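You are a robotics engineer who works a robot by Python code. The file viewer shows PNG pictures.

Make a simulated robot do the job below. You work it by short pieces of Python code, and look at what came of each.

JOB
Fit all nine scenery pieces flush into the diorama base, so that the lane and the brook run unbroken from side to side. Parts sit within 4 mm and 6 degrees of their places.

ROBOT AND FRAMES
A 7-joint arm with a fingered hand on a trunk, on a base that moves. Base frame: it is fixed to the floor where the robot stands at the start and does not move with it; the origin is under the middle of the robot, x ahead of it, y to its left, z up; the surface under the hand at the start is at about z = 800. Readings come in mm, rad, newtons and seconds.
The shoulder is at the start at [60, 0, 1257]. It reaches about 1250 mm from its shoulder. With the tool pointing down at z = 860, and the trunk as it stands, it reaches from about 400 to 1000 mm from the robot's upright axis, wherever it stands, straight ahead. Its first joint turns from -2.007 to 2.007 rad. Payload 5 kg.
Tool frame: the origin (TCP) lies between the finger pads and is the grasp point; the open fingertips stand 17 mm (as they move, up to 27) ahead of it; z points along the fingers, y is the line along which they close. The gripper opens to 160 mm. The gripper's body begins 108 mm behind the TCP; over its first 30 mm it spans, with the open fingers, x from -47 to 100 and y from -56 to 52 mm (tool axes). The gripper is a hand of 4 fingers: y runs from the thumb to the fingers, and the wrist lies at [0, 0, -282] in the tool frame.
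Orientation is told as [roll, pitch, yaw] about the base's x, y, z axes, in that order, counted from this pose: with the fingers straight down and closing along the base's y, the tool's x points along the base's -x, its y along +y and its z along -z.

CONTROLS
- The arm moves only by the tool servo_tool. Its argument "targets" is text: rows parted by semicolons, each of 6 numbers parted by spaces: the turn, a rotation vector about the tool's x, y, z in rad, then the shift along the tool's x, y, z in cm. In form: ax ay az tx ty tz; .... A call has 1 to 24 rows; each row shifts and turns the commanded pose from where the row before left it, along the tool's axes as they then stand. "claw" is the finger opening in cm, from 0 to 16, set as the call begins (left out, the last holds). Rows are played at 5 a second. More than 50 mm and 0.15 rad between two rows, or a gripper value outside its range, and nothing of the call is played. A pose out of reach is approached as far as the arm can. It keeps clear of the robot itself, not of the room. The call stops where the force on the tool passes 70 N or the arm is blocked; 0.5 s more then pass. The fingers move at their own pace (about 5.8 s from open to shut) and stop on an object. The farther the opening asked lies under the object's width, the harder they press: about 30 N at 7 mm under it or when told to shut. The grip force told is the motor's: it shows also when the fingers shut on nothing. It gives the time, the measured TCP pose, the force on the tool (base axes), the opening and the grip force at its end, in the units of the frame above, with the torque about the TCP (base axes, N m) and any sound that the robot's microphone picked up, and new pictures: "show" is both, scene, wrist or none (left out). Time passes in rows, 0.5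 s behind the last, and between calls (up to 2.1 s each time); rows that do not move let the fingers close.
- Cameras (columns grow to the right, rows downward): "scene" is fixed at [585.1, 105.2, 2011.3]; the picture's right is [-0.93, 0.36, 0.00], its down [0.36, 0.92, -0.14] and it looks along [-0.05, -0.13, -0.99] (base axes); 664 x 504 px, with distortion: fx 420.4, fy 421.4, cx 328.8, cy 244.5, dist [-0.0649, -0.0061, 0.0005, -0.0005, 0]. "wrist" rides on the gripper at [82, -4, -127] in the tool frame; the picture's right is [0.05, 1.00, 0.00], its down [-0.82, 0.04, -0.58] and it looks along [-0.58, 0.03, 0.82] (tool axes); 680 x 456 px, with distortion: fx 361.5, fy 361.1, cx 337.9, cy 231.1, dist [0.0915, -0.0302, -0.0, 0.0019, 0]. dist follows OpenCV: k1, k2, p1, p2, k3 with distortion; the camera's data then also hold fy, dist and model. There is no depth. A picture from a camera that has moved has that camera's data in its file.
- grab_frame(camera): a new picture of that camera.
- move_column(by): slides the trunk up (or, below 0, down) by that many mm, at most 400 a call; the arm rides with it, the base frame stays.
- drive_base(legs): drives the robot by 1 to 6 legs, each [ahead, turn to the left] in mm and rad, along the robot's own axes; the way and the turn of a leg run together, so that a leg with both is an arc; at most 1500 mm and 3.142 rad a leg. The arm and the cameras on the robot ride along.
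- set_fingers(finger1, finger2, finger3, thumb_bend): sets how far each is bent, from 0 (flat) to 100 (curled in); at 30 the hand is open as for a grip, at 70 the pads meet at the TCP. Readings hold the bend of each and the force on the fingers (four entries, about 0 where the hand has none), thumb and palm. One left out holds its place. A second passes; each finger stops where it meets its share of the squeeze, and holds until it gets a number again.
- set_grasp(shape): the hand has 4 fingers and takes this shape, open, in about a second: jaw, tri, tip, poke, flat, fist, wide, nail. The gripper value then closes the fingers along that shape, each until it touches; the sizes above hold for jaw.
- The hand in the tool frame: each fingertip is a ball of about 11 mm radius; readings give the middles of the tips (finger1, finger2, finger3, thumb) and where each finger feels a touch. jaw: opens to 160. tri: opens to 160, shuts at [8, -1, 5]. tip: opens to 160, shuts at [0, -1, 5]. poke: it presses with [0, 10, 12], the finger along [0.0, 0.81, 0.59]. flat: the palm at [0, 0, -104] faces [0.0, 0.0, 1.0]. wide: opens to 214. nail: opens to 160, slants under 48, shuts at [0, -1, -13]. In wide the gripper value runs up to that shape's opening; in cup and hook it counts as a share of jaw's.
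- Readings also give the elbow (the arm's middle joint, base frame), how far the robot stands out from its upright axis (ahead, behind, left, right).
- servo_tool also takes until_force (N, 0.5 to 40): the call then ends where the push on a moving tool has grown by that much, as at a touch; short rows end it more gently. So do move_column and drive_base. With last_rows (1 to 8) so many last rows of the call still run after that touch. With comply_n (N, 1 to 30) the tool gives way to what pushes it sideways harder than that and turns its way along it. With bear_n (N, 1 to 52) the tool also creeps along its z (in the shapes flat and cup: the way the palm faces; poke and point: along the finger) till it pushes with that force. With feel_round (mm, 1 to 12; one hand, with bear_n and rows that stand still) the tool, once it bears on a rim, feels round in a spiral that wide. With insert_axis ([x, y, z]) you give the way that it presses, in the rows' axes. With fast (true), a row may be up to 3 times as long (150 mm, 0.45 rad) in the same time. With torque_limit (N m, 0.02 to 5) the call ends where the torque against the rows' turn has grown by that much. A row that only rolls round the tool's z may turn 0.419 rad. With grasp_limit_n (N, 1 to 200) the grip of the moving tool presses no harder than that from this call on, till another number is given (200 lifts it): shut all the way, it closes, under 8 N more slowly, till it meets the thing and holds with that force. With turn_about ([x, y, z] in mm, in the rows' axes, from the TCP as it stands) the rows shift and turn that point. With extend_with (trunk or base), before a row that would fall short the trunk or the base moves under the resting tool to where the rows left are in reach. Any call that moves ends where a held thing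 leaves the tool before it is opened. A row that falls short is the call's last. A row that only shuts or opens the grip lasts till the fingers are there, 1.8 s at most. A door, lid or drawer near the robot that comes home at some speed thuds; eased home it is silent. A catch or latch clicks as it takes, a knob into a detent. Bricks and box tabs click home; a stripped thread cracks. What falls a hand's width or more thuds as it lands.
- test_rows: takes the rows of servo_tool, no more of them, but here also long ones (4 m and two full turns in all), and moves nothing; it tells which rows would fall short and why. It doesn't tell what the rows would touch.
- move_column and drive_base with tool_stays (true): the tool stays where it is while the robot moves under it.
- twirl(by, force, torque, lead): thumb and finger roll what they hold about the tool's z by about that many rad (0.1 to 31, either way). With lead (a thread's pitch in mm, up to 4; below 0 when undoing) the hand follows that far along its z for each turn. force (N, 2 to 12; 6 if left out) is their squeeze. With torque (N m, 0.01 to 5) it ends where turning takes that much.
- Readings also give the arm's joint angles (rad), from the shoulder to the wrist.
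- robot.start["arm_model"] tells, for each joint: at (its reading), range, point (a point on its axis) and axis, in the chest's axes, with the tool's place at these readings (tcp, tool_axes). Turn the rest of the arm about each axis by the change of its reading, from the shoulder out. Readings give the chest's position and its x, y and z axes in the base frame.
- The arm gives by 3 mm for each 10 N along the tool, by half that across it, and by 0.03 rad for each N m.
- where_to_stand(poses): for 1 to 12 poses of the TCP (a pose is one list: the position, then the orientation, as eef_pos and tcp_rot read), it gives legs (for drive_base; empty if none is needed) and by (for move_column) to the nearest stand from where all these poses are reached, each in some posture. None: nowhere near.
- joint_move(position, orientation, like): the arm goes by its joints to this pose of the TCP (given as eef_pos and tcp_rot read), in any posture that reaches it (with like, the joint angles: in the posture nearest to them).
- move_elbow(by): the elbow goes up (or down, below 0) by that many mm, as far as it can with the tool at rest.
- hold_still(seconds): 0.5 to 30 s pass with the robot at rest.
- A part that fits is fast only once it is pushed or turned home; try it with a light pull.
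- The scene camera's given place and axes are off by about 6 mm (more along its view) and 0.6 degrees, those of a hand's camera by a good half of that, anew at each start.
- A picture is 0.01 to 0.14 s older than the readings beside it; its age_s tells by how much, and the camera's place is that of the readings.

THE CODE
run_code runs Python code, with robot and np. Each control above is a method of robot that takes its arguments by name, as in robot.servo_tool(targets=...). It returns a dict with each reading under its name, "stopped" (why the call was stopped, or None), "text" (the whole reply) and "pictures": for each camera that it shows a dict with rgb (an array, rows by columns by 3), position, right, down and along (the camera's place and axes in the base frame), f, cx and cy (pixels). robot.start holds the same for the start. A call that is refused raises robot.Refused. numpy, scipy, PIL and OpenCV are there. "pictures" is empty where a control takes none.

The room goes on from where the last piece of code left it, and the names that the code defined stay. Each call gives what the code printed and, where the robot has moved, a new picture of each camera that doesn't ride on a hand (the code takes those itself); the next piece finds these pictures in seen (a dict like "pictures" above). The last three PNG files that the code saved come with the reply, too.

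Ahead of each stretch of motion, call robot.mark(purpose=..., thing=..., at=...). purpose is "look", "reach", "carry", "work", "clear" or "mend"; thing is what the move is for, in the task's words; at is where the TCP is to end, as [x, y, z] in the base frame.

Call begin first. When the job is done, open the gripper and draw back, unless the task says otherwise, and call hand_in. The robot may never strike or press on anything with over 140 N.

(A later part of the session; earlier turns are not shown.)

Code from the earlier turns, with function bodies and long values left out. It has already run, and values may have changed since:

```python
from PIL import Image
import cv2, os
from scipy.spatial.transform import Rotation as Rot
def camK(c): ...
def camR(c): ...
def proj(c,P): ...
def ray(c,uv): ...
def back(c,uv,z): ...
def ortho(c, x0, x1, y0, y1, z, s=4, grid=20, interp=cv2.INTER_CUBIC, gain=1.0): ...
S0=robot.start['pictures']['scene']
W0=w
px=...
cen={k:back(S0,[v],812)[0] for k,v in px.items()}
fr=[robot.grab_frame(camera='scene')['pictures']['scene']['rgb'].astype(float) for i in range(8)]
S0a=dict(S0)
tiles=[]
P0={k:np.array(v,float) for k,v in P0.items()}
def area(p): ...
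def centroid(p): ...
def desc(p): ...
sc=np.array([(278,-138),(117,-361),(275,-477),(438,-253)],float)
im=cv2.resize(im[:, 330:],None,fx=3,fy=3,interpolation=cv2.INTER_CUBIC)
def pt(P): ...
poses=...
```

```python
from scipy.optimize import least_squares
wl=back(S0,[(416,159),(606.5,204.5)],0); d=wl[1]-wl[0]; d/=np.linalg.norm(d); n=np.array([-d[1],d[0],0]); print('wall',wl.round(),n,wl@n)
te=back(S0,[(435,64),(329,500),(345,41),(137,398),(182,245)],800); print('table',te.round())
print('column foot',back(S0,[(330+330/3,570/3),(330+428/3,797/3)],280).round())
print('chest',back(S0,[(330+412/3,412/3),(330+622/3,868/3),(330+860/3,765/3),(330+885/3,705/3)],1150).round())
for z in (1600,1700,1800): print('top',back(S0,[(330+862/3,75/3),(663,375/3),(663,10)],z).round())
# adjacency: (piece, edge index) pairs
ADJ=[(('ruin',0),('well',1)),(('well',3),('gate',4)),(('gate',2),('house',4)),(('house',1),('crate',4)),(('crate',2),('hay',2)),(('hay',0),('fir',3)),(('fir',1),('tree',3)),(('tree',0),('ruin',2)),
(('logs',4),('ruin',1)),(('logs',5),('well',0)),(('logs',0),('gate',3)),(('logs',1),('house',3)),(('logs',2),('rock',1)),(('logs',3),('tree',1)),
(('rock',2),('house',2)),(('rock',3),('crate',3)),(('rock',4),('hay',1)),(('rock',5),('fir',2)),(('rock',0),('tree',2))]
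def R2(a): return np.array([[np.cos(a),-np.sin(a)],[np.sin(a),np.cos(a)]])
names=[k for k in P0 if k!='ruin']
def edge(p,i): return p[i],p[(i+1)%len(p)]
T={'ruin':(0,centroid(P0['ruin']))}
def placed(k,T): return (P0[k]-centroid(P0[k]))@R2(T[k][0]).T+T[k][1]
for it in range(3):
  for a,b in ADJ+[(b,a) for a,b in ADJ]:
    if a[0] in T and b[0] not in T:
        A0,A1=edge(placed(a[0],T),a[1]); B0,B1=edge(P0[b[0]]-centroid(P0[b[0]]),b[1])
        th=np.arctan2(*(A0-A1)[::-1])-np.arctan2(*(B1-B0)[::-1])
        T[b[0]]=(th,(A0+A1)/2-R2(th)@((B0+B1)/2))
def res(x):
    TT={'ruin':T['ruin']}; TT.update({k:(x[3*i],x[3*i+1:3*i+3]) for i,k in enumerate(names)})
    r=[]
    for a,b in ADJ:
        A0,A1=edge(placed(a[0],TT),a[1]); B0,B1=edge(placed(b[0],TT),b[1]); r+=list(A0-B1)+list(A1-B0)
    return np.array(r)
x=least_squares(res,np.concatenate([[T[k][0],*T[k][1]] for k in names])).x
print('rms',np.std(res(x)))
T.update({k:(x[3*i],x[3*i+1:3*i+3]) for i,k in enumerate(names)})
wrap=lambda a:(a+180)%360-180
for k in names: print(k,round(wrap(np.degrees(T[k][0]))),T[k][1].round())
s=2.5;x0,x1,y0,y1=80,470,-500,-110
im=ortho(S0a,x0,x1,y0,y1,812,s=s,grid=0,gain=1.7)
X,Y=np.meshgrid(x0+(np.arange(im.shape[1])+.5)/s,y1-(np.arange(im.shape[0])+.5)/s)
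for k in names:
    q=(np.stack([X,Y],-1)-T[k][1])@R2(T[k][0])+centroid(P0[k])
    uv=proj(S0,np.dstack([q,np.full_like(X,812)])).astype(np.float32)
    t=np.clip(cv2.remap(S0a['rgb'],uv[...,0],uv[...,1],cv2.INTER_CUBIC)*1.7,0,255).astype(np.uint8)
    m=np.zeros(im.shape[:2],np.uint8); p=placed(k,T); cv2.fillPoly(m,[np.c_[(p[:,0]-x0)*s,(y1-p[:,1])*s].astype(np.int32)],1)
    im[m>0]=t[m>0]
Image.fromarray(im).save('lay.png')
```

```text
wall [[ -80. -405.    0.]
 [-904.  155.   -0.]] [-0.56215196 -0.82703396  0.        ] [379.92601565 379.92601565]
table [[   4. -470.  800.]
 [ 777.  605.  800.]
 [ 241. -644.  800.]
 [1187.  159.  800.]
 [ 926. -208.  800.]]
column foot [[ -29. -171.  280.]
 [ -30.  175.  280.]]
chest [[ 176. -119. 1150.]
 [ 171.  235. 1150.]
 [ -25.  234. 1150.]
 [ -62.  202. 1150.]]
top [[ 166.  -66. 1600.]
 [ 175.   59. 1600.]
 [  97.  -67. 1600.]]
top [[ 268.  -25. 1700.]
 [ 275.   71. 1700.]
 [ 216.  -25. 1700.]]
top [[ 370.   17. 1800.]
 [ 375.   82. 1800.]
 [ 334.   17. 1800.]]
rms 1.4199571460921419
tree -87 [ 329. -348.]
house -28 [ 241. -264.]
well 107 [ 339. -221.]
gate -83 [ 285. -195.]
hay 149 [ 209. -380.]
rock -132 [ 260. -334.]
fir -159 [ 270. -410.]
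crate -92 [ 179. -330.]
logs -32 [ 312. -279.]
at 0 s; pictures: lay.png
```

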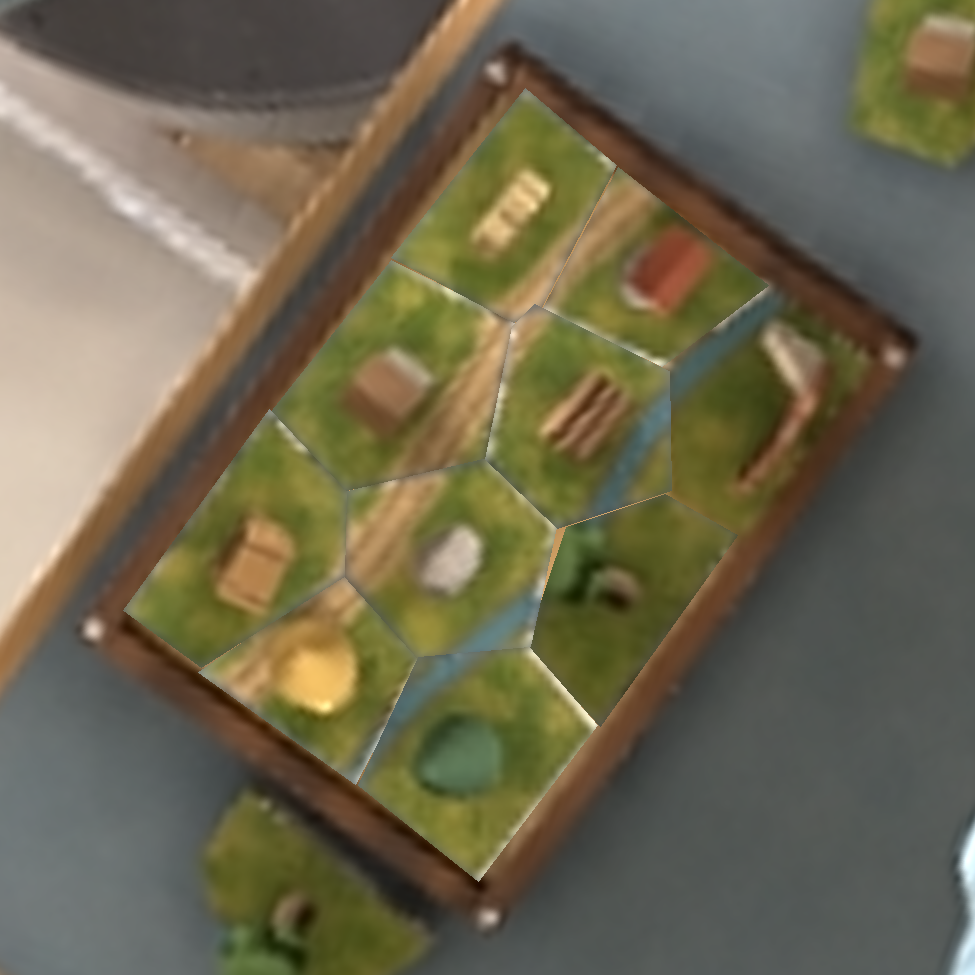

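```python
robot.mark(purpose='reach',thing='scenery pieces and diorama base',at=[525,-272,1088])
r=robot.drive_base(legs=[[0,1.0],[260,0],[0,-1.4]])
print(r['text'])
S1=r['pictures']['scene']; print({k:v for k,v in S1.items() if k!='rgb'})
last=r
W1=robot.grab_frame(camera='wrist')['pictures']['wrist']
Image.fromarray(W1['rgb']).resize((1360,912),Image.LANCZOS).save('w.png')
```

```text
clock: 8.0
eef_pos: [525.9, -272.7, 1087.5]
tcp_rot: [0.001, 0.0, -0.403]
force: [0.4, 0.0, 0.8]
ft_torque: [-0.02, -0.02, 0.01]
grip_width: 159.8
finger_force: 0.0
shape: jaw
bend: [30.0, 30.0, 30.0, 30.0]
finger forces: [0.0, 0.0, 0.1, 0.0, 0.0, 0.0]
fingertips: [[30.3, 89.9, 6.4], [0.7, 89.9, 7.2], [-30.2, 89.6, 5.7], [-0.2, -91.8, 4.4]]
joint angles: [0.845, 0.443, 0.354, 2.025, -0.229, 0.71, -1.92]
elbow: [289.0, -39.3, 1689.8]
trunk travel left (down, up): [-612.0, 378.0]
robot x, y, heading: [142.7, 216.5, -0.401]
stands out: [613.0, 310.0, 350.0, 409.0]
chest position: [140.4, 218.6, 1257.1]
chest axes: [[0.9198, -0.3924, 0.0], [0.3924, 0.9198, 0.0002], [0.0, -0.0002, 1.0]]
{'position': array([ 585.1,  105.2, 2011.3]), 'right': array([-0.9331,  0.3596,  0.    ]), 'down': array([ 0.3561,  0.9239, -0.1399]), 'along': array([-0.0503, -0.1305, -0.9902]), 'f': 420.4, 'cx': 328.8, 'cy': 244.5, 'fy': 421.4, 'dist': array([-0.0649, -0.0061,  0.0005, -0.0005,  0.    ]), 'model': 'radial', 'age_s': 0.016}
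at 8 s; pictures: scene, w.png
```

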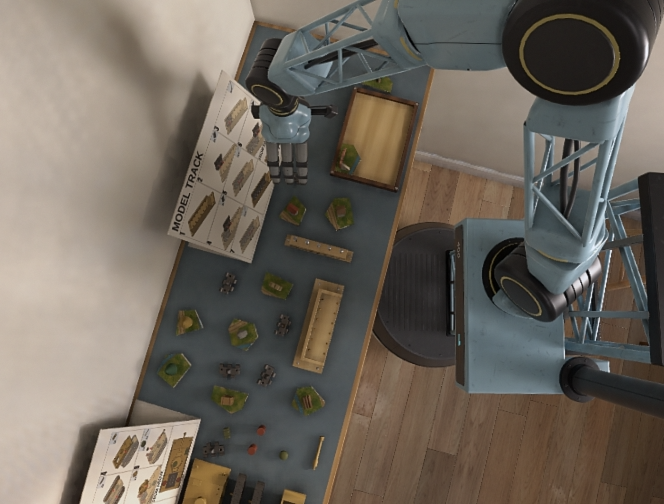

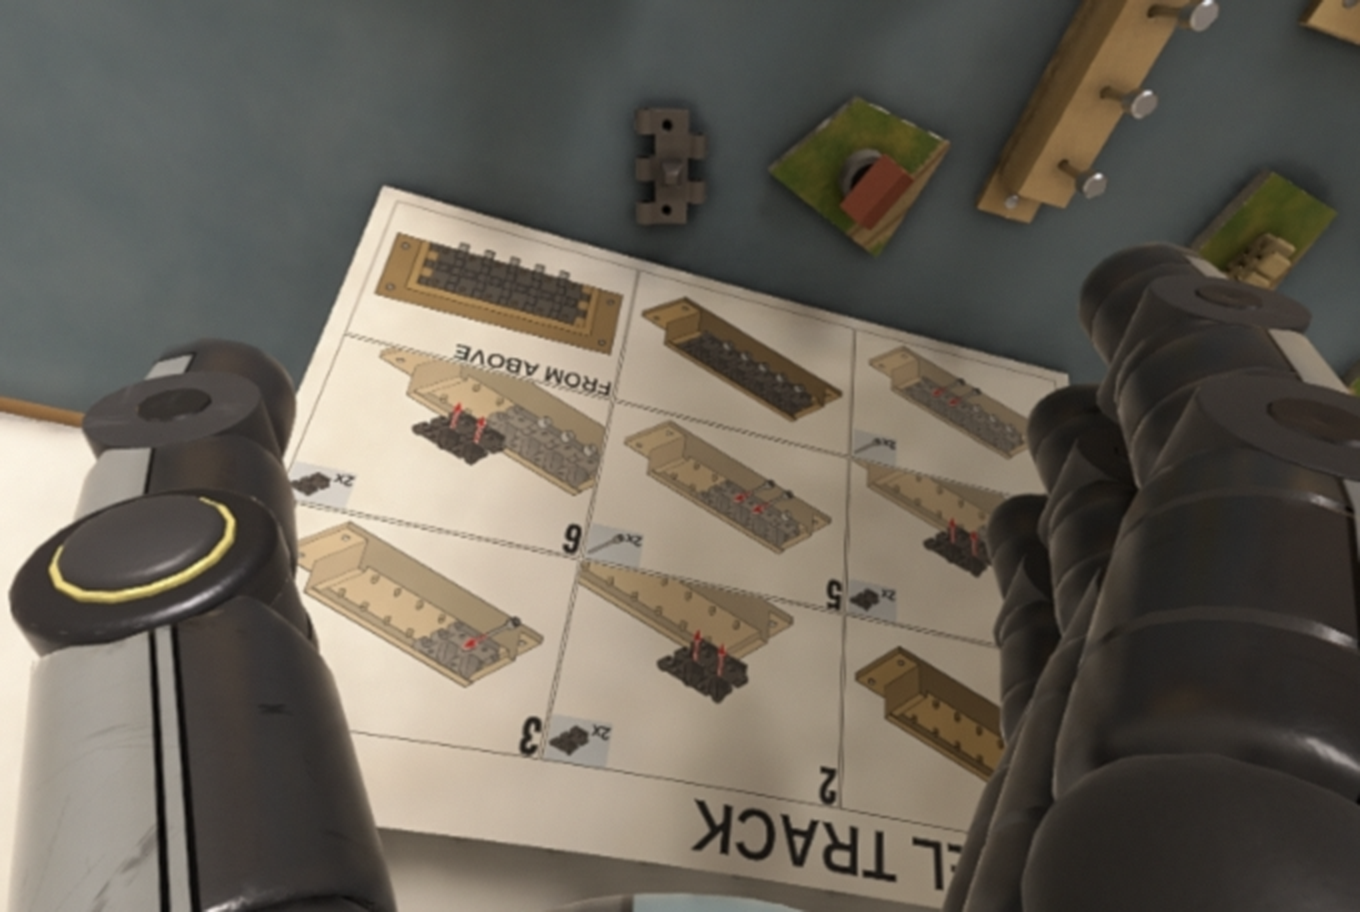

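```python
R0=np.diag([-1.,1,-1])
def Rof(rpy): return Rot.from_euler('xyz',rpy).as_matrix()@R0
cmd={'p':np.array([525.7,-272.5,1087.4]),'yaw':np.degrees(-0.402)}
def Ryaw(y): return Rof([0,0,np.radians(y)])
def rows_for(pts,p0=None,y0=None):
    p=cmd['p'].copy() if p0 is None else np.array(p0,float); y=cmd['yaw'] if y0 is None else y0; out=[]
    for q in pts:
        d=Ryaw(y).T@(np.array(q[:3])-p)/10; a=-np.radians(q[3]-y)
        out.append(f'0 0 {a:.5f} {d[0]:.4f} {d[1]:.4f} {d[2]:.4f}'); p=np.array(q[:3],float); y=q[3]
    return '; '.join(out)
def plan(way,step=45,astep=8.3,ease=True,p0=None):
    # way: list of [x,y,z,yaw]; corners are rounded, the ends eased
    W=np.array([[*cmd['p'],cmd['yaw']] if p0 is None else p0]+[list(q) for q in way],float)
    for _ in range(3):
        if len(W)>2:
            N=[W[0]]
            for i in range(1,len(W)-1):
                for j in (i-1,i+1):
                    L=np.linalg.norm(W[j,:3]-W[i,:3]); f=min(0.25,30/max(L,1e-6)); N.append(W[i]+(W[j]-W[i])*f)
            N.append(W[-1]); W=np.array(N)
    c=np.maximum(np.linalg.norm(np.diff(W[:,:3],axis=0),axis=1)/step,np.abs(np.diff(W[:,3]))/astep)
    s=np.r_[0,np.cumsum(c)]; n=max(1,int(np.ceil(s[-1])))
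    while True:
        wt=np.ones(n)
        if ease and n>=3: wt[0]=wt[-1]=0.5
        if wt.sum()>=s[-1]-1e-9: break
        n+=1
    t=np.cumsum(wt)/wt.sum()*s[-1]
    return np.stack([np.interp(t,s,W[:,i]) for i in range(4)],1)
LOG=[]; PICS=[]
def brief(r):
    print('t',r['clock'],'pos',r['eef_pos'],'rot',np.degrees(r['tcp_rot']).round(2),'F',r['force'],'w',r['grip_width'],'ff',r['finger_force'],r['finger forces'],'stop',r['stopped'],'| cmd',cmd['p'].round(1),round(cmd['yaw'],2))
def go(way,step=45,astep=8.3,ease=True,still=0,**kw):
    global last
    pts=plan(way,step,astep,ease)
    pts=np.vstack([pts]+[pts[-1:]]*still)
    assert len(pts)<=24,len(pts)
    r=robot.servo_tool(targets=rows_for(pts),**kw)
    cmd['p']=pts[-1,:3].copy(); cmd['yaw']=pts[-1,3]
    last=r; LOG.append((cmd['p'].copy(),cmd['yaw'],r)); brief(r); return r
def snap(tag,show=True,gain=1.3):
    c=robot.grab_frame(camera='wrist')['pictures']['wrist']; c=dict(c)
    c['tag']=tag; c['r']={k:v for k,v in last.items() if k!='pictures'}; c['cmd']=(cmd['p'].copy(),cmd['yaw'])
    PICS.append(c); print('pic',len(PICS)-1,tag)
    if show: Image.fromarray(np.clip(c['rgb']*gain,0,255).astype(np.uint8)).resize((1360,912),Image.LANCZOS).save(f'w{len(PICS)-1}.png')
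    return c
for c,rr in ((W0,robot.start),(W1,last)):
    c=dict(c); c['r']={k:v for k,v in rr.items() if k!='pictures'}; c['tag']='start'; PICS.append(c)
robot.mark(purpose='reach',thing='scenery piece with the well',at=[577,-188,830])
r=robot.set_grasp(shape='tip'); print(r['text'])
go([[535,-235,1020,-165]],claw=6.0)
print(last['text'])
snap('way to well')
```

```text
clock: 8.9
eef_pos: [526.4, -272.3, 1087.6]
tcp_rot: [-0.001, -0.001, -0.402]
force: [0.7, 0.2, 0.0]
ft_torque: [0.0, 0.01, -0.04]
grip_width: 159.8
finger_force: 0.1
shape: tip
bend: [6.0, 30.0, 6.0, 25.0]
finger forces: [0.1, 0.0, 0.0, 0.1, 0.0, 0.1]
fingertips: [[29.9, 117.5, -9.0], [0.7, 89.9, 7.2], [-30.2, 117.6, -8.6], [0.3, -93.2, 3.9]]
joint angles: [0.845, 0.443, 0.353, 2.025, -0.23, 0.712, -1.918]
elbow: [289.8, -39.2, 1688.8]
trunk travel left (down, up): [-612.0, 378.0]
robot x, y, heading: [142.7, 216.5, -0.399]
stands out: [613.0, 310.0, 350.0, 409.0]
chest position: [140.5, 218.7, 1257.1]
chest axes: [[0.9203, -0.3913, -0.0001], [0.3913, 0.9203, 0.0001], [0.0, -0.0001, 1.0]]
t 13.2 pos [535.0, -234.5, 1020.2] rot [-3.4000e-01  6.0000e-02 -1.6513e+02] F [0.1, -0.5, 0.1] w 60.6 ff 0.0 [0.1, 0.0, 0.0, 0.0, 0.0, 0.1] stop None | cmd [ 535. -235. 1020.] -165.0
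clock: 13.2
eef_pos: [535.0, -234.5, 1020.2]
tcp_rot: [-0.006, 0.001, -2.882]
force: [0.1, -0.5, 0.1]
ft_torque: [0.01, -0.02, 0.0]
grip_width: 60.6
finger_force: 0.0
shape: tip
bend: [2.0, 55.0, 3.0, 55.0]
finger forces: [0.1, 0.0, 0.0, 0.0, 0.0, 0.1]
fingertips: [[30.7, 123.0, -13.1], [0.4, 39.9, 6.2], [-30.4, 121.7, -12.0], [-0.2, -43.7, 4.5]]
joint angles: [0.286, 0.51, -0.258, 2.107, 0.241, 0.559, 0.194]
elbow: [405.0, 10.3, 1670.7]
joints allow a turn about the tool's z of: [3.665, -4.363]
trunk travel left (down, up): [-612.0, 378.0]
robot x, y, heading: [142.7, 216.5, -0.399]
stands out: [658.0, 310.0, 350.0, 395.0]
chest position: [140.7, 218.8, 1257.1]
chest axes: [[0.9203, -0.3913, -0.0002], [0.3913, 0.9203, -0.0001], [0.0002, 0.0, 1.0]]
pic 2 way to well
at 13 s; pictures: scene, w2.png
```

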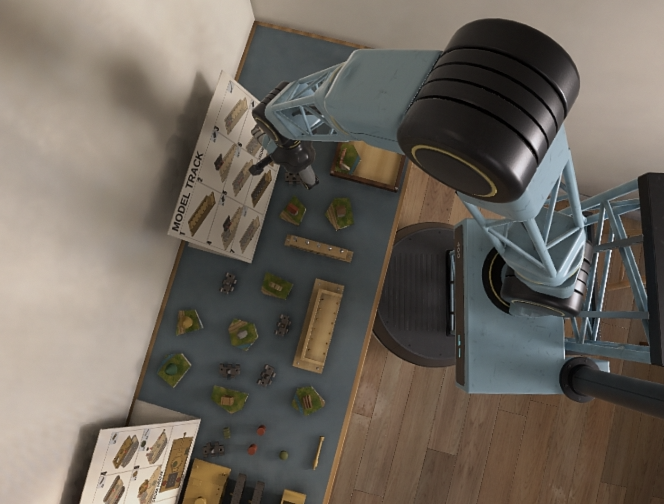

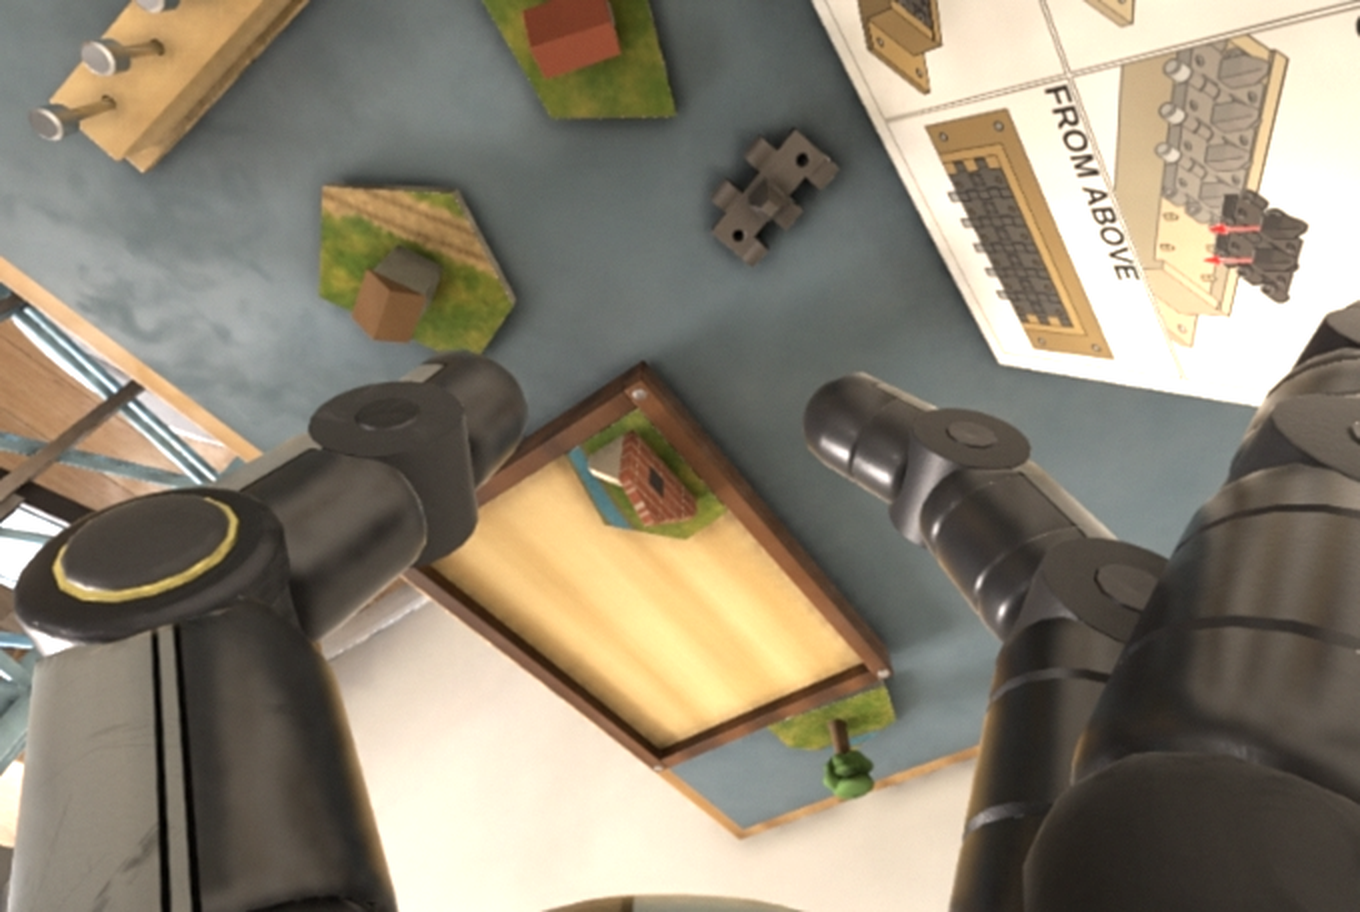

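```python
def tri(obs):
    A=np.zeros((3,3)); b=np.zeros(3)
    for c,uv in obs:
        d=ray(c,[uv])[0]; M=np.eye(3)-np.outer(d,d); A+=M; b+=M@c['position']
    P=np.linalg.solve(A,b)
    return P,[np.round(proj(c,P[None])[0]-uv,1) for c,uv in obs]
h=lambda u,v:((u+.5)/2-.5,(v+.5)/2-.5)
for nm,o in {'hole1':[(0,732,79),(1,667,124),(2,738,235)],'hole2':[(0,696,163),(1,667,210),(2,802,160)],
 'wv2':[(0,807,168),(1,770,172),(2,675,117)],'wv1':[(0,905,137),(1,856,97),(2,551,118)]}.items():
    print(nm,tri([(PICS[i],h(u,v)) for i,u,v in o]))
def crop(c,u0,v0,w,hh,s=8,gain=1.3,tick=10):
    im=np.clip(c['rgb'][v0:v0+hh,u0:u0+w].astype(float)*gain,0,255).astype(np.uint8)
    im=cv2.resize(im,None,fx=s,fy=s,interpolation=cv2.INTER_CUBIC)
    for u in range(int(np.ceil(u0/tick)*tick),u0+w,tick):
        x=int((u-u0+.5)*s); cv2.line(im,(x,0),(x,6),(255,255,0)); cv2.putText(im,str(u),(x-12,18),0,0.4,(255,255,0),1)
        for v in range(int(np.ceil(v0/tick)*tick),v0+hh,tick): cv2.circle(im,(x,int((v-v0+.5)*s)),1,(255,255,255),-1)
    for v in range(int(np.ceil(v0/tick)*tick),v0+hh,tick):
        y=int((v-v0+.5)*s); cv2.putText(im,str(v),(0,y+4),0,0.4,(255,255,0),1)
    return im
Image.fromarray(np.hstack([crop(PICS[0],395,60,95,95,6,1.6),crop(PICS[1],382,40,95,95,6,1.6),crop(PICS[2],245,0,95,95,6)])).save('c0.png')
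Image.fromarray(np.hstack([crop(PICS[2],155,85,110,100,6),crop(PICS[2],270,175,110,100,6),crop(PICS[2],375,315,80,100,6)])).save('c1.png')
for c in PICS:
    Rt=Rof(c['r']['tcp_rot']); print((Rt.T@(c['position']-np.array(c['r']['eef_pos']))).round(1),(camR(c)@Rt).round(4).tolist())
```

```text
hole1 (array([ 517.19325916, -274.5714556 ,  805.65366191]), [array([0.9, 0.2]), array([ 2.1, -2.4]), array([4.1, 0.2])])
hole2 (array([ 556.38200071, -289.56802365,  806.6862604 ]), [array([0.9, 0.4]), array([ 1.7, -2.3]), array([4.4, 0.1])])
wv2 (array([ 556.16213189, -231.21974682,  809.63618196]), [array([0.8, 1. ]), array([ 2.1, -2.9]), array([4.7, 0.4])])
wv1 (array([ 539.31767949, -181.95528147,  806.28799665]), [array([2. , 0.1]), array([ 2.5, -2.2]), array([5.7, 0.3])])
[  83.3   -4.  -127.4] [[0.053, 0.9986, 0.0013], [-0.8165, 0.0442, -0.5757], [-0.5749, 0.0294, 0.8177]]
[  82.1   -6.  -127.1] [[0.0513, 0.9987, 0.0011], [-0.8142, 0.0424, -0.579], [-0.5783, 0.0288, 0.8153]]
[  81.7   -3.  -127.6] [[0.049, 0.9988, -0.0008], [-0.8149, 0.0395, -0.5782], [-0.5775, 0.029, 0.8159]]
at 13 s; pictures: c0.png, c1.png
```

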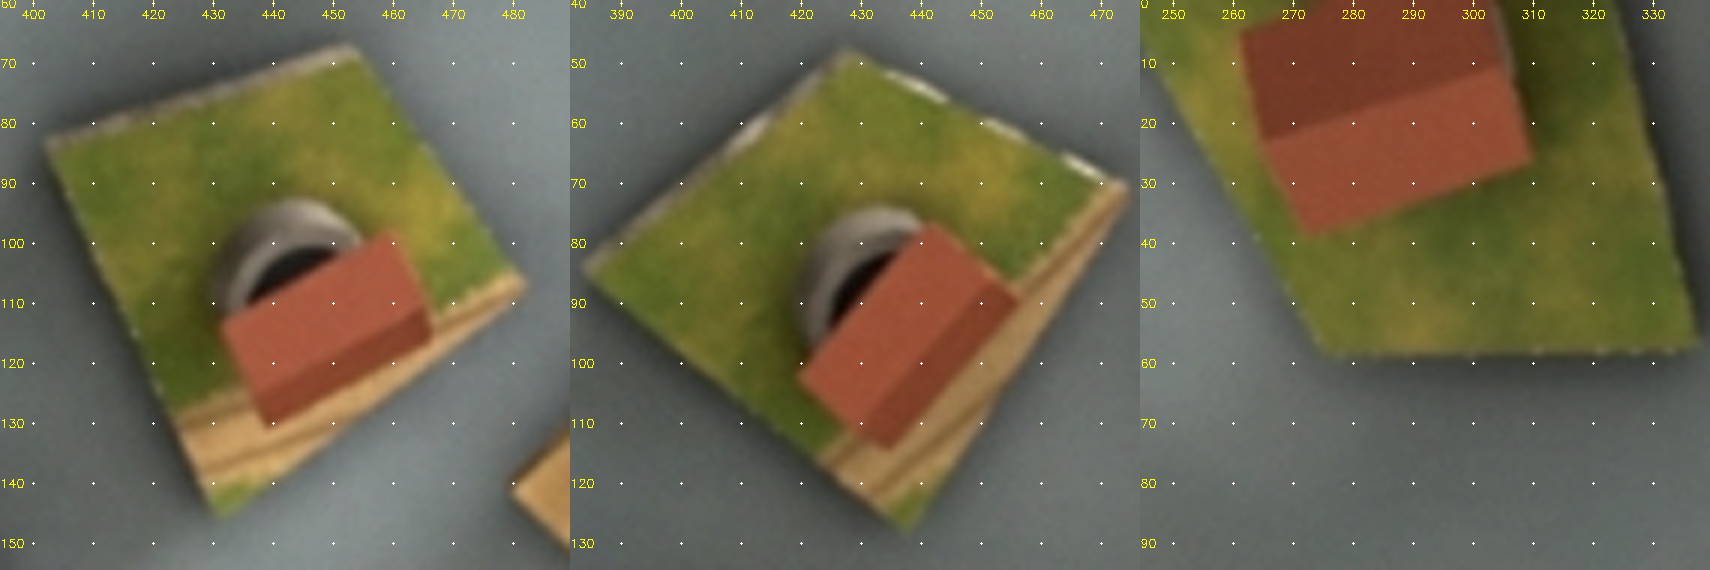

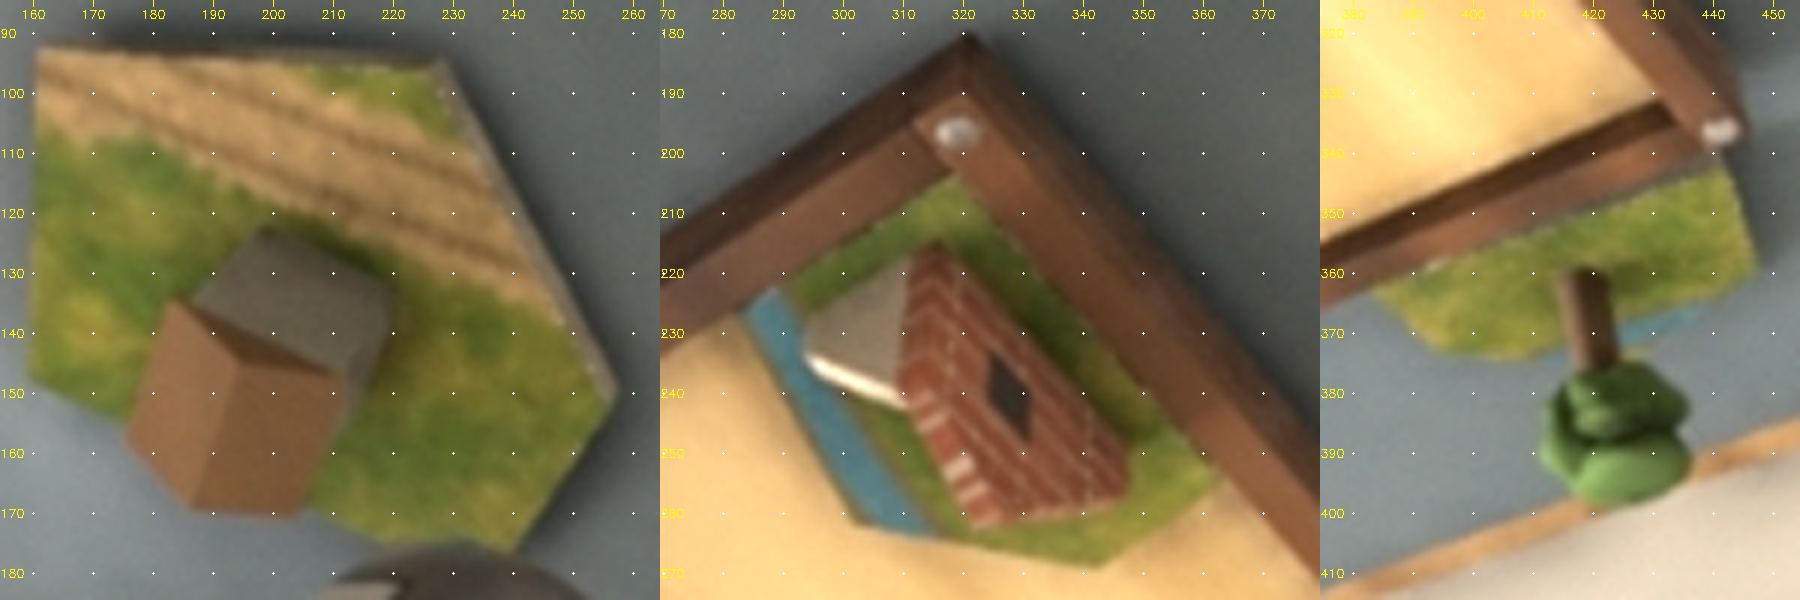

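```python
Rc0=np.mean([camR(c)@Rof(c['r']['tcp_rot']) for c in PICS],0); u_,_,vt=np.linalg.svd(Rc0); Rc0=u_@vt
tc0=np.array([82.,-4,-127])
def toolcam(ex=np.zeros(6)):
    c={k:PICS[0][k] for k in ('f','fy','cx','cy','dist')}
    R=Rot.from_rotvec(ex[3:]).as_matrix()@Rc0
    c.update(position=tc0+ex[:3],right=R[0],down=R[1],along=R[2]); return c
def wcam(i,ex,dp=np.zeros(6)):
    c=dict(PICS[i]); r=c['r']
    Rt=Rot.from_rotvec(dp[3:]).as_matrix()@Rof(r['tcp_rot']); p=np.array(r['eef_pos'])+dp[:3]
    R=Rot.from_rotvec(ex[3:]).as_matrix()@Rc0@Rt.T
    c.update(position=p+Rt@(tc0+ex[:3]),right=R[0],down=R[1],along=R[2],Rt=Rt,pt=p); return c
def scam(es):
    c=dict(S0a); R=Rot.from_rotvec(es[3:]).as_matrix()@camR(S0)
    c.update(position=S0['position']+es[:3],right=R[0],down=R[1],along=R[2]); return c
sp=lambda x,y:tuple(proj(S0,np.array([[x,y,812.]]))[0])
OBS={'hole1':[(0,h(732,79)),(1,h(667,124)),(2,h(738,235)),('s',sp(526.5,-271))],
'hole2':[(0,h(696,163)),(1,h(667,210)),(2,h(802,160)),('s',sp(566,-286))],
'wv2':[(0,(402.5,85.3)),(1,(384.8,86.2)),(2,(337.8,58))],
'wv1':[(0,(454,69.2)),(1,(428,49.2)),(2,(275,58.7))],
'wv0':[(0,(482,106.8)),(1,(474.7,71.5))],'wv3':[(0,(431,146)),(1,(437.3,128))],
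'roofa':[(0,(431.3,113.5)),(1,(419.5,102.7)),(2,(309.7,26))],
'roofb':[(0,(459.5,97.7)),(1,(441.8,76.3)),(2,(273,38.7))],
'roofc':[(0,(439.5,131)),(1,(434,114.7))],
'roofd':[(0,(466.7,115.7)),(1,(456.3,89.3)),(2,(260.7,5))],
'ridge1':[(0,(436.5,125.7)),(1,(428.3,111.2)),(2,(303.8,10))],
'ridge2':[(0,(465.5,109.8)),(1,(451.3,85)),(2,(264.7,23.2))],
'scr0':[(2,(318.8,196.7)),('s',sp(438,-253))],'scr1':[(2,(441,336.3)),('s',sp(275,-477))],'scr2':[(2,h(657,767)),('s',sp(117,-361))],
'hv4':[(2,(160.5,94)),('s',sp(489,-85))],'hv3':[(2,(226.5,96.3)),('s',sp(504,-139))],'hv2':[(2,(255.5,151.5)),('s',sp(461,-176))],'hv0':[(2,(159,148)),('s',sp(434,-86))],
'hridge':[(2,(194.3,144.7)),('s',sp(469,-141))],
'ruintop':[(2,(323.5,261)),('s',sp(376,-305))],
}
EX=np.zeros(6); ES=np.zeros(6); DP={}
def BA(OBS,verbose=True):
    global EX,ES,DP,PT
    ids=sorted({i for o in OBS.values() for i,_ in o if i!='s'}); ks=list(OBS)
    def cams(x): 
        C={i:wcam(i,x[:6],x[12+6*j:18+6*j]) for j,i in enumerate(ids)}; C['s']=scam(x[6:12]); return C
    x0=np.r_[EX,ES,np.zeros(6*len(ids))]; C=cams(x0); n0=len(x0)
    x0=np.r_[x0,np.concatenate([tri([(C[i],uv) for i,uv in OBS[k]])[0] for k in ks])]
    sig=np.r_[[3]*3,[.006]*3,[6]*3,[.01]*3,([.45]*3+[.0009]*3)*len(ids)]
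    by={i:[(j,uv) for j,k in enumerate(ks) for ii,uv in OBS[k] if ii==i] for i in ids+['s']}
    def f(x):
        C=cams(x); P=x[n0:].reshape(-1,3); r=[x[:n0]/sig]
        for i,l in by.items():
            if l: r.append(((proj(C[i],P[[j for j,_ in l]])-np.array([uv for _,uv in l]))/0.4).ravel())
        return np.concatenate(r)
    s=least_squares(f,x0,x_scale=np.r_[sig,np.ones(len(x0)-n0)],loss='soft_l1',f_scale=2)
    x=s.x; EX=x[:6]; ES=x[6:12]; DP={i:x[12+6*j:18+6*j] for j,i in enumerate(ids)}; PT=dict(zip(ks,x[n0:].reshape(-1,3)))
    sd=np.sqrt(np.diag(np.linalg.inv(s.jac.T@s.jac)))
    print('rms px',0.4*np.std(s.fun[n0:]),'EX',EX.round(4),'sd',sd[:6].round(4),'ES',ES.round(4))
    if verbose:
        for j,k in enumerate(ks): print(k,PT[k].round(1),sd[n0+3*j:n0+3*j+3].round(1))
np.set_printoptions(suppress=True,linewidth=160)
BA(OBS)
tcm=toolcam(EX)
for nm,uv,xx in (('f2 dip',h(970,433),11),('f2 pip',h(1128,578),12),('th dip',h(387,412),12),('th pip',h(145,545),17),('f2 tip',h(855,420),0),('th tip',h(473,405),0)):
    d=ray(tcm,[uv])[0]; print(nm,(tcm['position']+d*(xx-tcm['position'][0])/d[0]).round(1))
```

```text
rms px 0.5581147750859036 EX [ 2.5492  2.2877 -0.8481 -0.0021  0.0001 -0.0011] sd [1.7947 1.421  3.0217 0.0046 0.0042 0.0048] ES [-3.0254  1.1214 -3.4835 -0.0005 -0.0044 -0.0014]
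hole1 [ 517.7 -272.3  796.7] [0.6 0.5 6.2]
hole2 [ 557.8 -287.7  797.7] [0.5 0.6 6.3]
wv2 [ 558.3 -228.3  801.6] [0.5 0.6 6.3]
wv1 [ 540.8 -177.2  800.1] [0.6 1.1 6.4]
wv0 [ 579.  -136.1  798.1] [1.5 2.  7.6]
wv3 [ 625.  -183.5  799.2] [2.1 1.5 7.7]
roofa [ 577.3 -200.3  833.7] [0.6 0.9 5.9]
roofb [ 560.6 -175.5  833.8] [0.6 1.1 5.9]
roofc [ 592.5 -189.8  840.1] [1.5 1.2 6.7]
roofd [ 578.5 -163.2  832.3] [0.8 1.3 6. ]
ridge1 [ 586.4 -194.4  841.7] [0.7 0.9 5.9]
ridge2 [ 569.8 -169.1  841.4] [0.7 1.2 5.8]
scr0 [ 430.2 -248.4  817. ] [1.9 1.  5.7]
scr1 [ 267.7 -471.1  815.5] [3.4 3.  6. ]
scr2 [ 110.1 -355.8  814.8] [4.2 2.7 5.9]
hv4 [479.1 -84.3 801. ] [1.6 1.8 5.3]
hv3 [ 494.1 -139.6  795. ] [1.4 1.3 5.7]
hv2 [ 451.7 -175.1  801.3] [1.7 1.1 5.6]
hv0 [425.  -84.3 801.3] [1.8 1.8 5.2]
hridge [ 464.6 -130.1  850.2] [1.6 1.4 4.9]
ruintop [ 381.9 -269.8  859.4] [2.2 1.2 5.1]
f2 dip [11.  58.4 -9.4]
f2 pip [ 12.   67.3 -49.1]
th dip [ 12.  -51.4 -12.3]
th pip [ 17.  -66.9 -55.1]
f2 tip [ 0.  42.9 11.9]
th tip [  0.  -42.6  11.3]
at 13 s; pictures: none, as the robot has not moved
```

```python
from scipy.ndimage import map_coordinates, gaussian_filter
def sample(img,uv):
    uv=np.asarray(uv,float); sh=uv.shape[:-1]; q=uv.reshape(-1,2)
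    return np.stack([map_coordinates(img[...,k].astype(float),[q[:,1],q[:,0]],order=1,mode='nearest') for k in range(3)],-1).reshape(sh+(3,))
def ballfit(i,c0,angs):
    img=PICS[i]['rgb']; pts=[]
    for a in np.radians(angs):
        rr=np.arange(17,34,0.1); d=np.array([np.cos(a),np.sin(a)])
        pr=sample(img,np.array(c0)+rr[:,None]*d); g=np.gradient(gaussian_filter(pr[:,2]*1.0,5))
        pts.append(np.array(c0)+rr[np.argmax(g)]*d)
    pts=np.array(pts); tc=toolcam(); D=ray(tc,pts)
    s=least_squares(lambda x:(np.arccos(D@ray(tc,[x[:2]])[0])-x[2])*361,[*c0,0.068],loss='soft_l1',f_scale=.3)
    return s.x,np.std(s.fun),pts
im=crop(PICS[2],195,160,270,100,5)
for c0,an in ((h(854,422),np.arange(110,280,5)),(h(473,405),np.arange(-120,60,5))):
    x,e,pts=ballfit(2,c0,an); print(x,e,11/np.sin(x[2]))
    for p in pts: cv2.circle(im,(int((p[0]-195+.5)*5),int((p[1]-160+.5)*5)),1,(255,0,0),-1)
for P in ([0,40.2,6.4],[0,-43.6,4.4]): print(proj(toolcam(),np.array([P])),proj(toolcam(EX),np.array([P])),np.linalg.norm(P-tc0))
Image.fromarray(im).save('c0.png')
c2=wcam(2,EX,DP[2])
print(back(c2,[(294,228),(311,216),(317,214),(348,250),(289,222.5),(283.5,226),(302,262),(343,269),(364,255)],806).round())
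```

```text
[424.61742785 210.69173077   0.0606494 ] 0.2941168926855161 181.48153963486368
[233.64581338 204.85927947   0.07372519] 0.6312346207422158 149.3379749411347
[[430.4610122  211.81636906]] [[423.68075154 216.15995618]] 162.705869592956
[[234.38733085 205.70661105]] [[230.14315034 210.42704265]] 159.86907143034264
[[ 375. -234.  806.]
 [ 397. -248.  806.]
 [ 402. -254.  806.]
 [ 364. -303.  806.]
 [ 381. -227.  806.]
 [ 374. -222.  806.]
 [ 329. -255.  806.]
 [ 334. -307.  806.]
 [ 363. -324.  806.]]
at 13 s; pictures: c0.png
```

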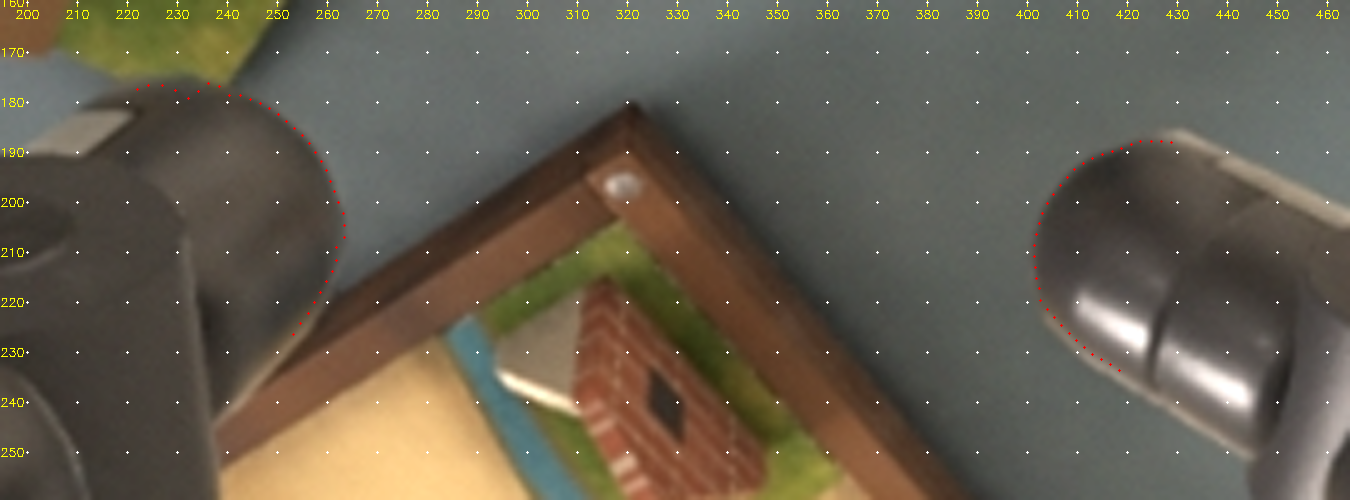

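```python
TOOLPTS=[([0,40.2,6.4],(424.6,210.7)),([0,-43.3,4.4],(233.6,204.9))]
def BA(OBS,verbose=True):
    global EX,ES,DP,PT
    ids=sorted({i for o in OBS.values() for i,_ in o if i!='s'}); ks=list(OBS)
    def cams(x): 
        C={i:wcam(i,x[:6],x[12+6*j:18+6*j]) for j,i in enumerate(ids)}; C['s']=scam(x[6:12]); return C
    x0=np.r_[EX,ES,np.zeros(6*len(ids))]; C=cams(x0); n0=len(x0)
    x0=np.r_[x0,np.concatenate([tri([(C[i],uv) for i,uv in OBS[k]])[0] for k in ks])]
    sig=np.r_[[3]*3,[.006]*3,[6]*3,[.01]*3,([.45]*3+[.0009]*3)*len(ids)]
    by={i:[(j,uv) for j,k in enumerate(ks) for ii,uv in OBS[k] if ii==i] for i in ids+['s']}
    def f(x):
        C=cams(x); P=x[n0:].reshape(-1,3); r=[x[:n0]/sig]
        r.append(((proj(toolcam(x[:6]),np.array([p for p,_ in TOOLPTS]))-np.array([u for _,u in TOOLPTS]))/1.0).ravel())
        for i,l in by.items():
            if l: r.append(((proj(C[i],P[[j for j,_ in l]])-np.array([uv for _,uv in l]))/0.5).ravel())
        return np.concatenate(r)
    s=least_squares(f,x0,x_scale=np.r_[sig,np.ones(len(x0)-n0)],loss='soft_l1',f_scale=2)
    x=s.x; EX=x[:6]; ES=x[6:12]; DP={i:x[12+6*j:18+6*j] for j,i in enumerate(ids)}; PT=dict(zip(ks,x[n0:].reshape(-1,3)))
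    sd=np.sqrt(np.diag(np.linalg.inv(s.jac.T@s.jac)))
    print('rms px',0.5*np.std(s.fun[n0:]),'tips',s.fun[n0:n0+4].round(1),'EX',EX.round(4),'sd',sd[:6].round(4),'ES',ES.round(4))
    if verbose:
        for j,k in enumerate(ks): print(k,PT[k].round(1),sd[n0+3*j:n0+3*j+3].round(1))
del OBS['roofc']
BA(OBS)
c2=wcam(2,EX,DP[2])
def onplane(c,uv,p0,n):
    d=ray(c,uv); n=np.array(n,float); t=((np.array(p0)-c['position'])@n)/(d@n); return c['position']+d*t[:,None]
b=back(c2,[(294,228),(311,216),(317,214),(348,250)],810); print(b.round())
e=b[1]-b[0]; print(onplane(c2,[(293.5,234),(311,243)],b[0],[-e[1],e[0],0]).round())
e=b[3]-b[2]; print(onplane(c2,[(313,232),(326,261),(347,258)],b[2],[-e[1],e[0],0]).round())
```

```text
rms px 0.5625586095570844 tips [-0.3  0.  -0.1  0.2] EX [ 1.2508  1.1336 -3.6419 -0.0033 -0.0031 -0.0025] sd [0.9148 0.6972 0.9158 0.0042 0.0033 0.0038] ES [-2.9354  0.5227 -2.9174 -0.0011 -0.0045 -0.0016]
hole1 [ 517.9 -272.1  802.7] [0.6 0.5 4.6]
hole2 [ 557.7 -287.3  803.9] [0.5 0.6 4.7]
wv2 [ 558.1 -228.5  807.8] [0.5 0.5 4.7]
wv1 [ 540.7 -177.8  806.4] [0.6 1.  4.7]
wv0 [ 578.5 -137.   804.8] [1.6 2.1 6.8]
wv3 [ 624.3 -183.9  805.5] [2.4 1.5 7.1]
roofa [ 576.9 -200.7  839.8] [0.5 0.7 4. ]
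roofb [ 560.4 -176.2  839.9] [0.6 1.  3.9]
roofd [ 578.1 -164.   838.6] [0.6 1.1 4.1]
ridge1 [ 585.9 -194.9  847.9] [0.6 0.8 3.9]
ridge2 [ 569.5 -169.9  847.6] [0.6 1.  3.8]
scr0 [ 430.3 -248.7  821. ] [2.3 1.  4.7]
scr1 [ 268.  -471.   819.2] [3.5 3.1 4.7]
scr2 [ 110.4 -356.2  817.6] [4.3 2.5 4.6]
hv4 [478.8 -85.2 804.6] [1.7 1.7 4. ]
hv3 [ 493.9 -140.3  798.9] [1.6 1.3 4.7]
hv2 [ 451.7 -175.7  805.1] [1.9 1.  4.6]
hv0 [424.9 -85.2 804.7] [2.  1.7 3.7]
hridge [ 464.5 -130.8  854. ] [1.7 1.3 3.6]
ruintop [ 382. -270.  863.] [2.5 1.2 3.8]
[[ 376. -234.  810.]
 [ 398. -249.  810.]
 [ 402. -254.  810.]
 [ 365. -303.  810.]]
[[ 377. -235.  823.]
 [ 401. -251.  864.]]
[[ 404. -251.  849.]
 [ 390. -270.  872.]
 [ 366. -301.  828.]]
at 13 s; pictures: none, as the robot has not moved
```

```python
go([[589,-209,885,-245]],claw=4.2,step=35)
print(last['fingertips'])
c=snap('above well')
```

```text
t 15.9 pos [588.5, -210.2, 884.1] rot [ -0.23  -0.29 114.94] F [-0.1, 0.5, 0.0] w 41.4 ff 0.1 [0.0, 0.1, 0.1, 0.1, 0.0, 0.0] stop None | cmd [ 589. -209.  885.] -245.0
[[30.3, 123.7, -14.4], [-1.0, 30.9, 5.7], [-29.3, 123.1, -12.5], [-0.1, -33.7, 4.8]]
pic 3 above well
at 16 s; pictures: scene, w3.png
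```

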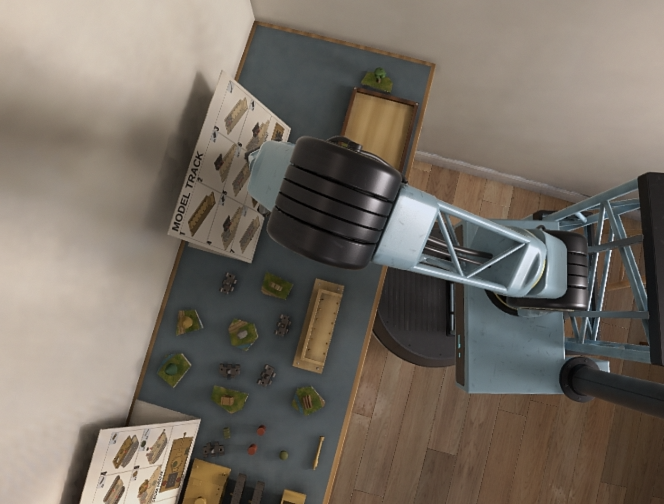

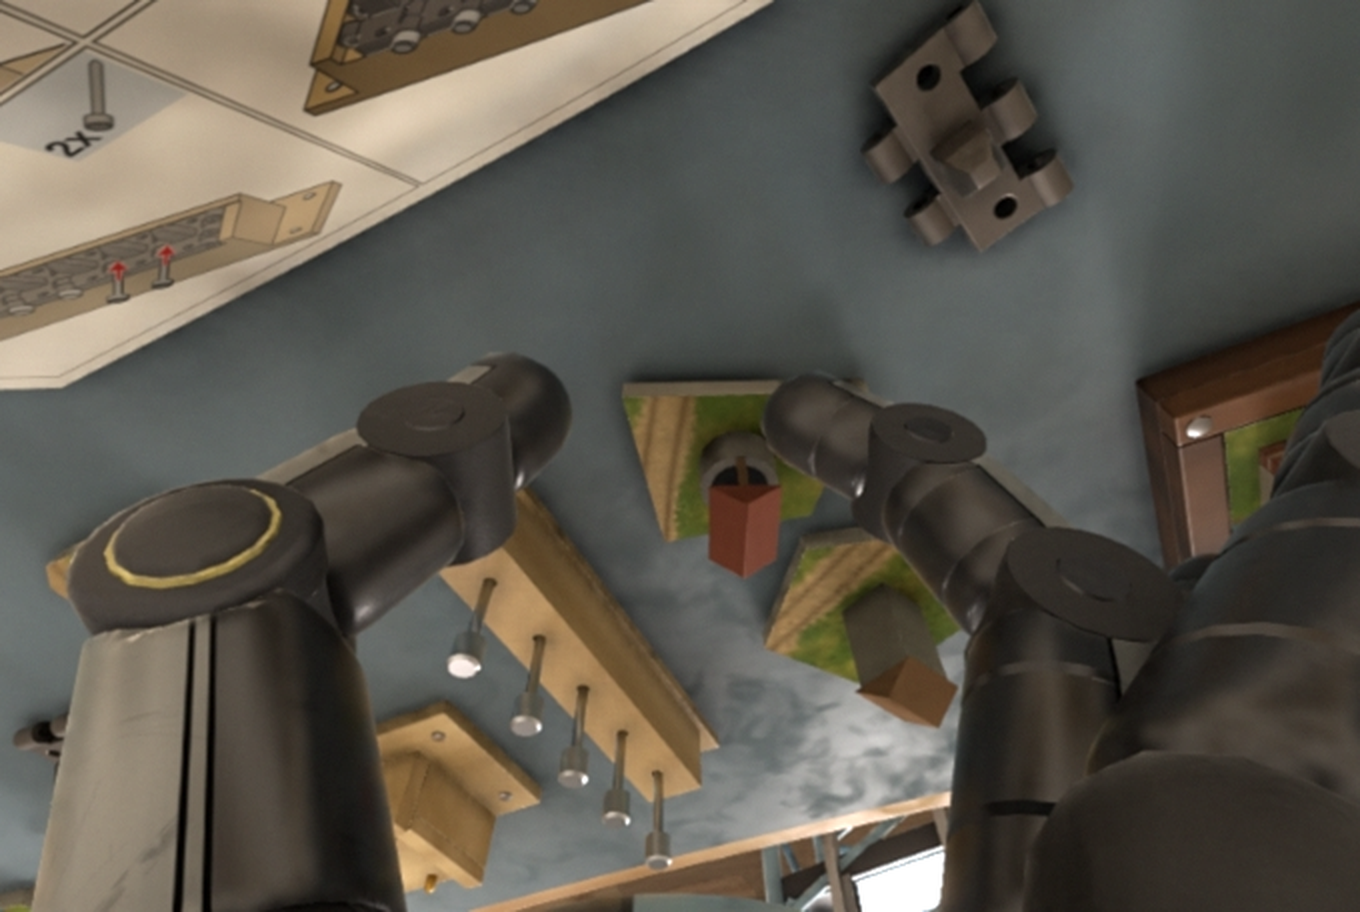

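```python
Image.fromarray(crop(PICS[3],305,180,180,190,7,1.8)).save('c0.png')
Image.fromarray(crop(PICS[3],560,150,120,140,7,1.8)).save('c1.png')
```

```text
at 16 s; pictures: c0.png, c1.png
```

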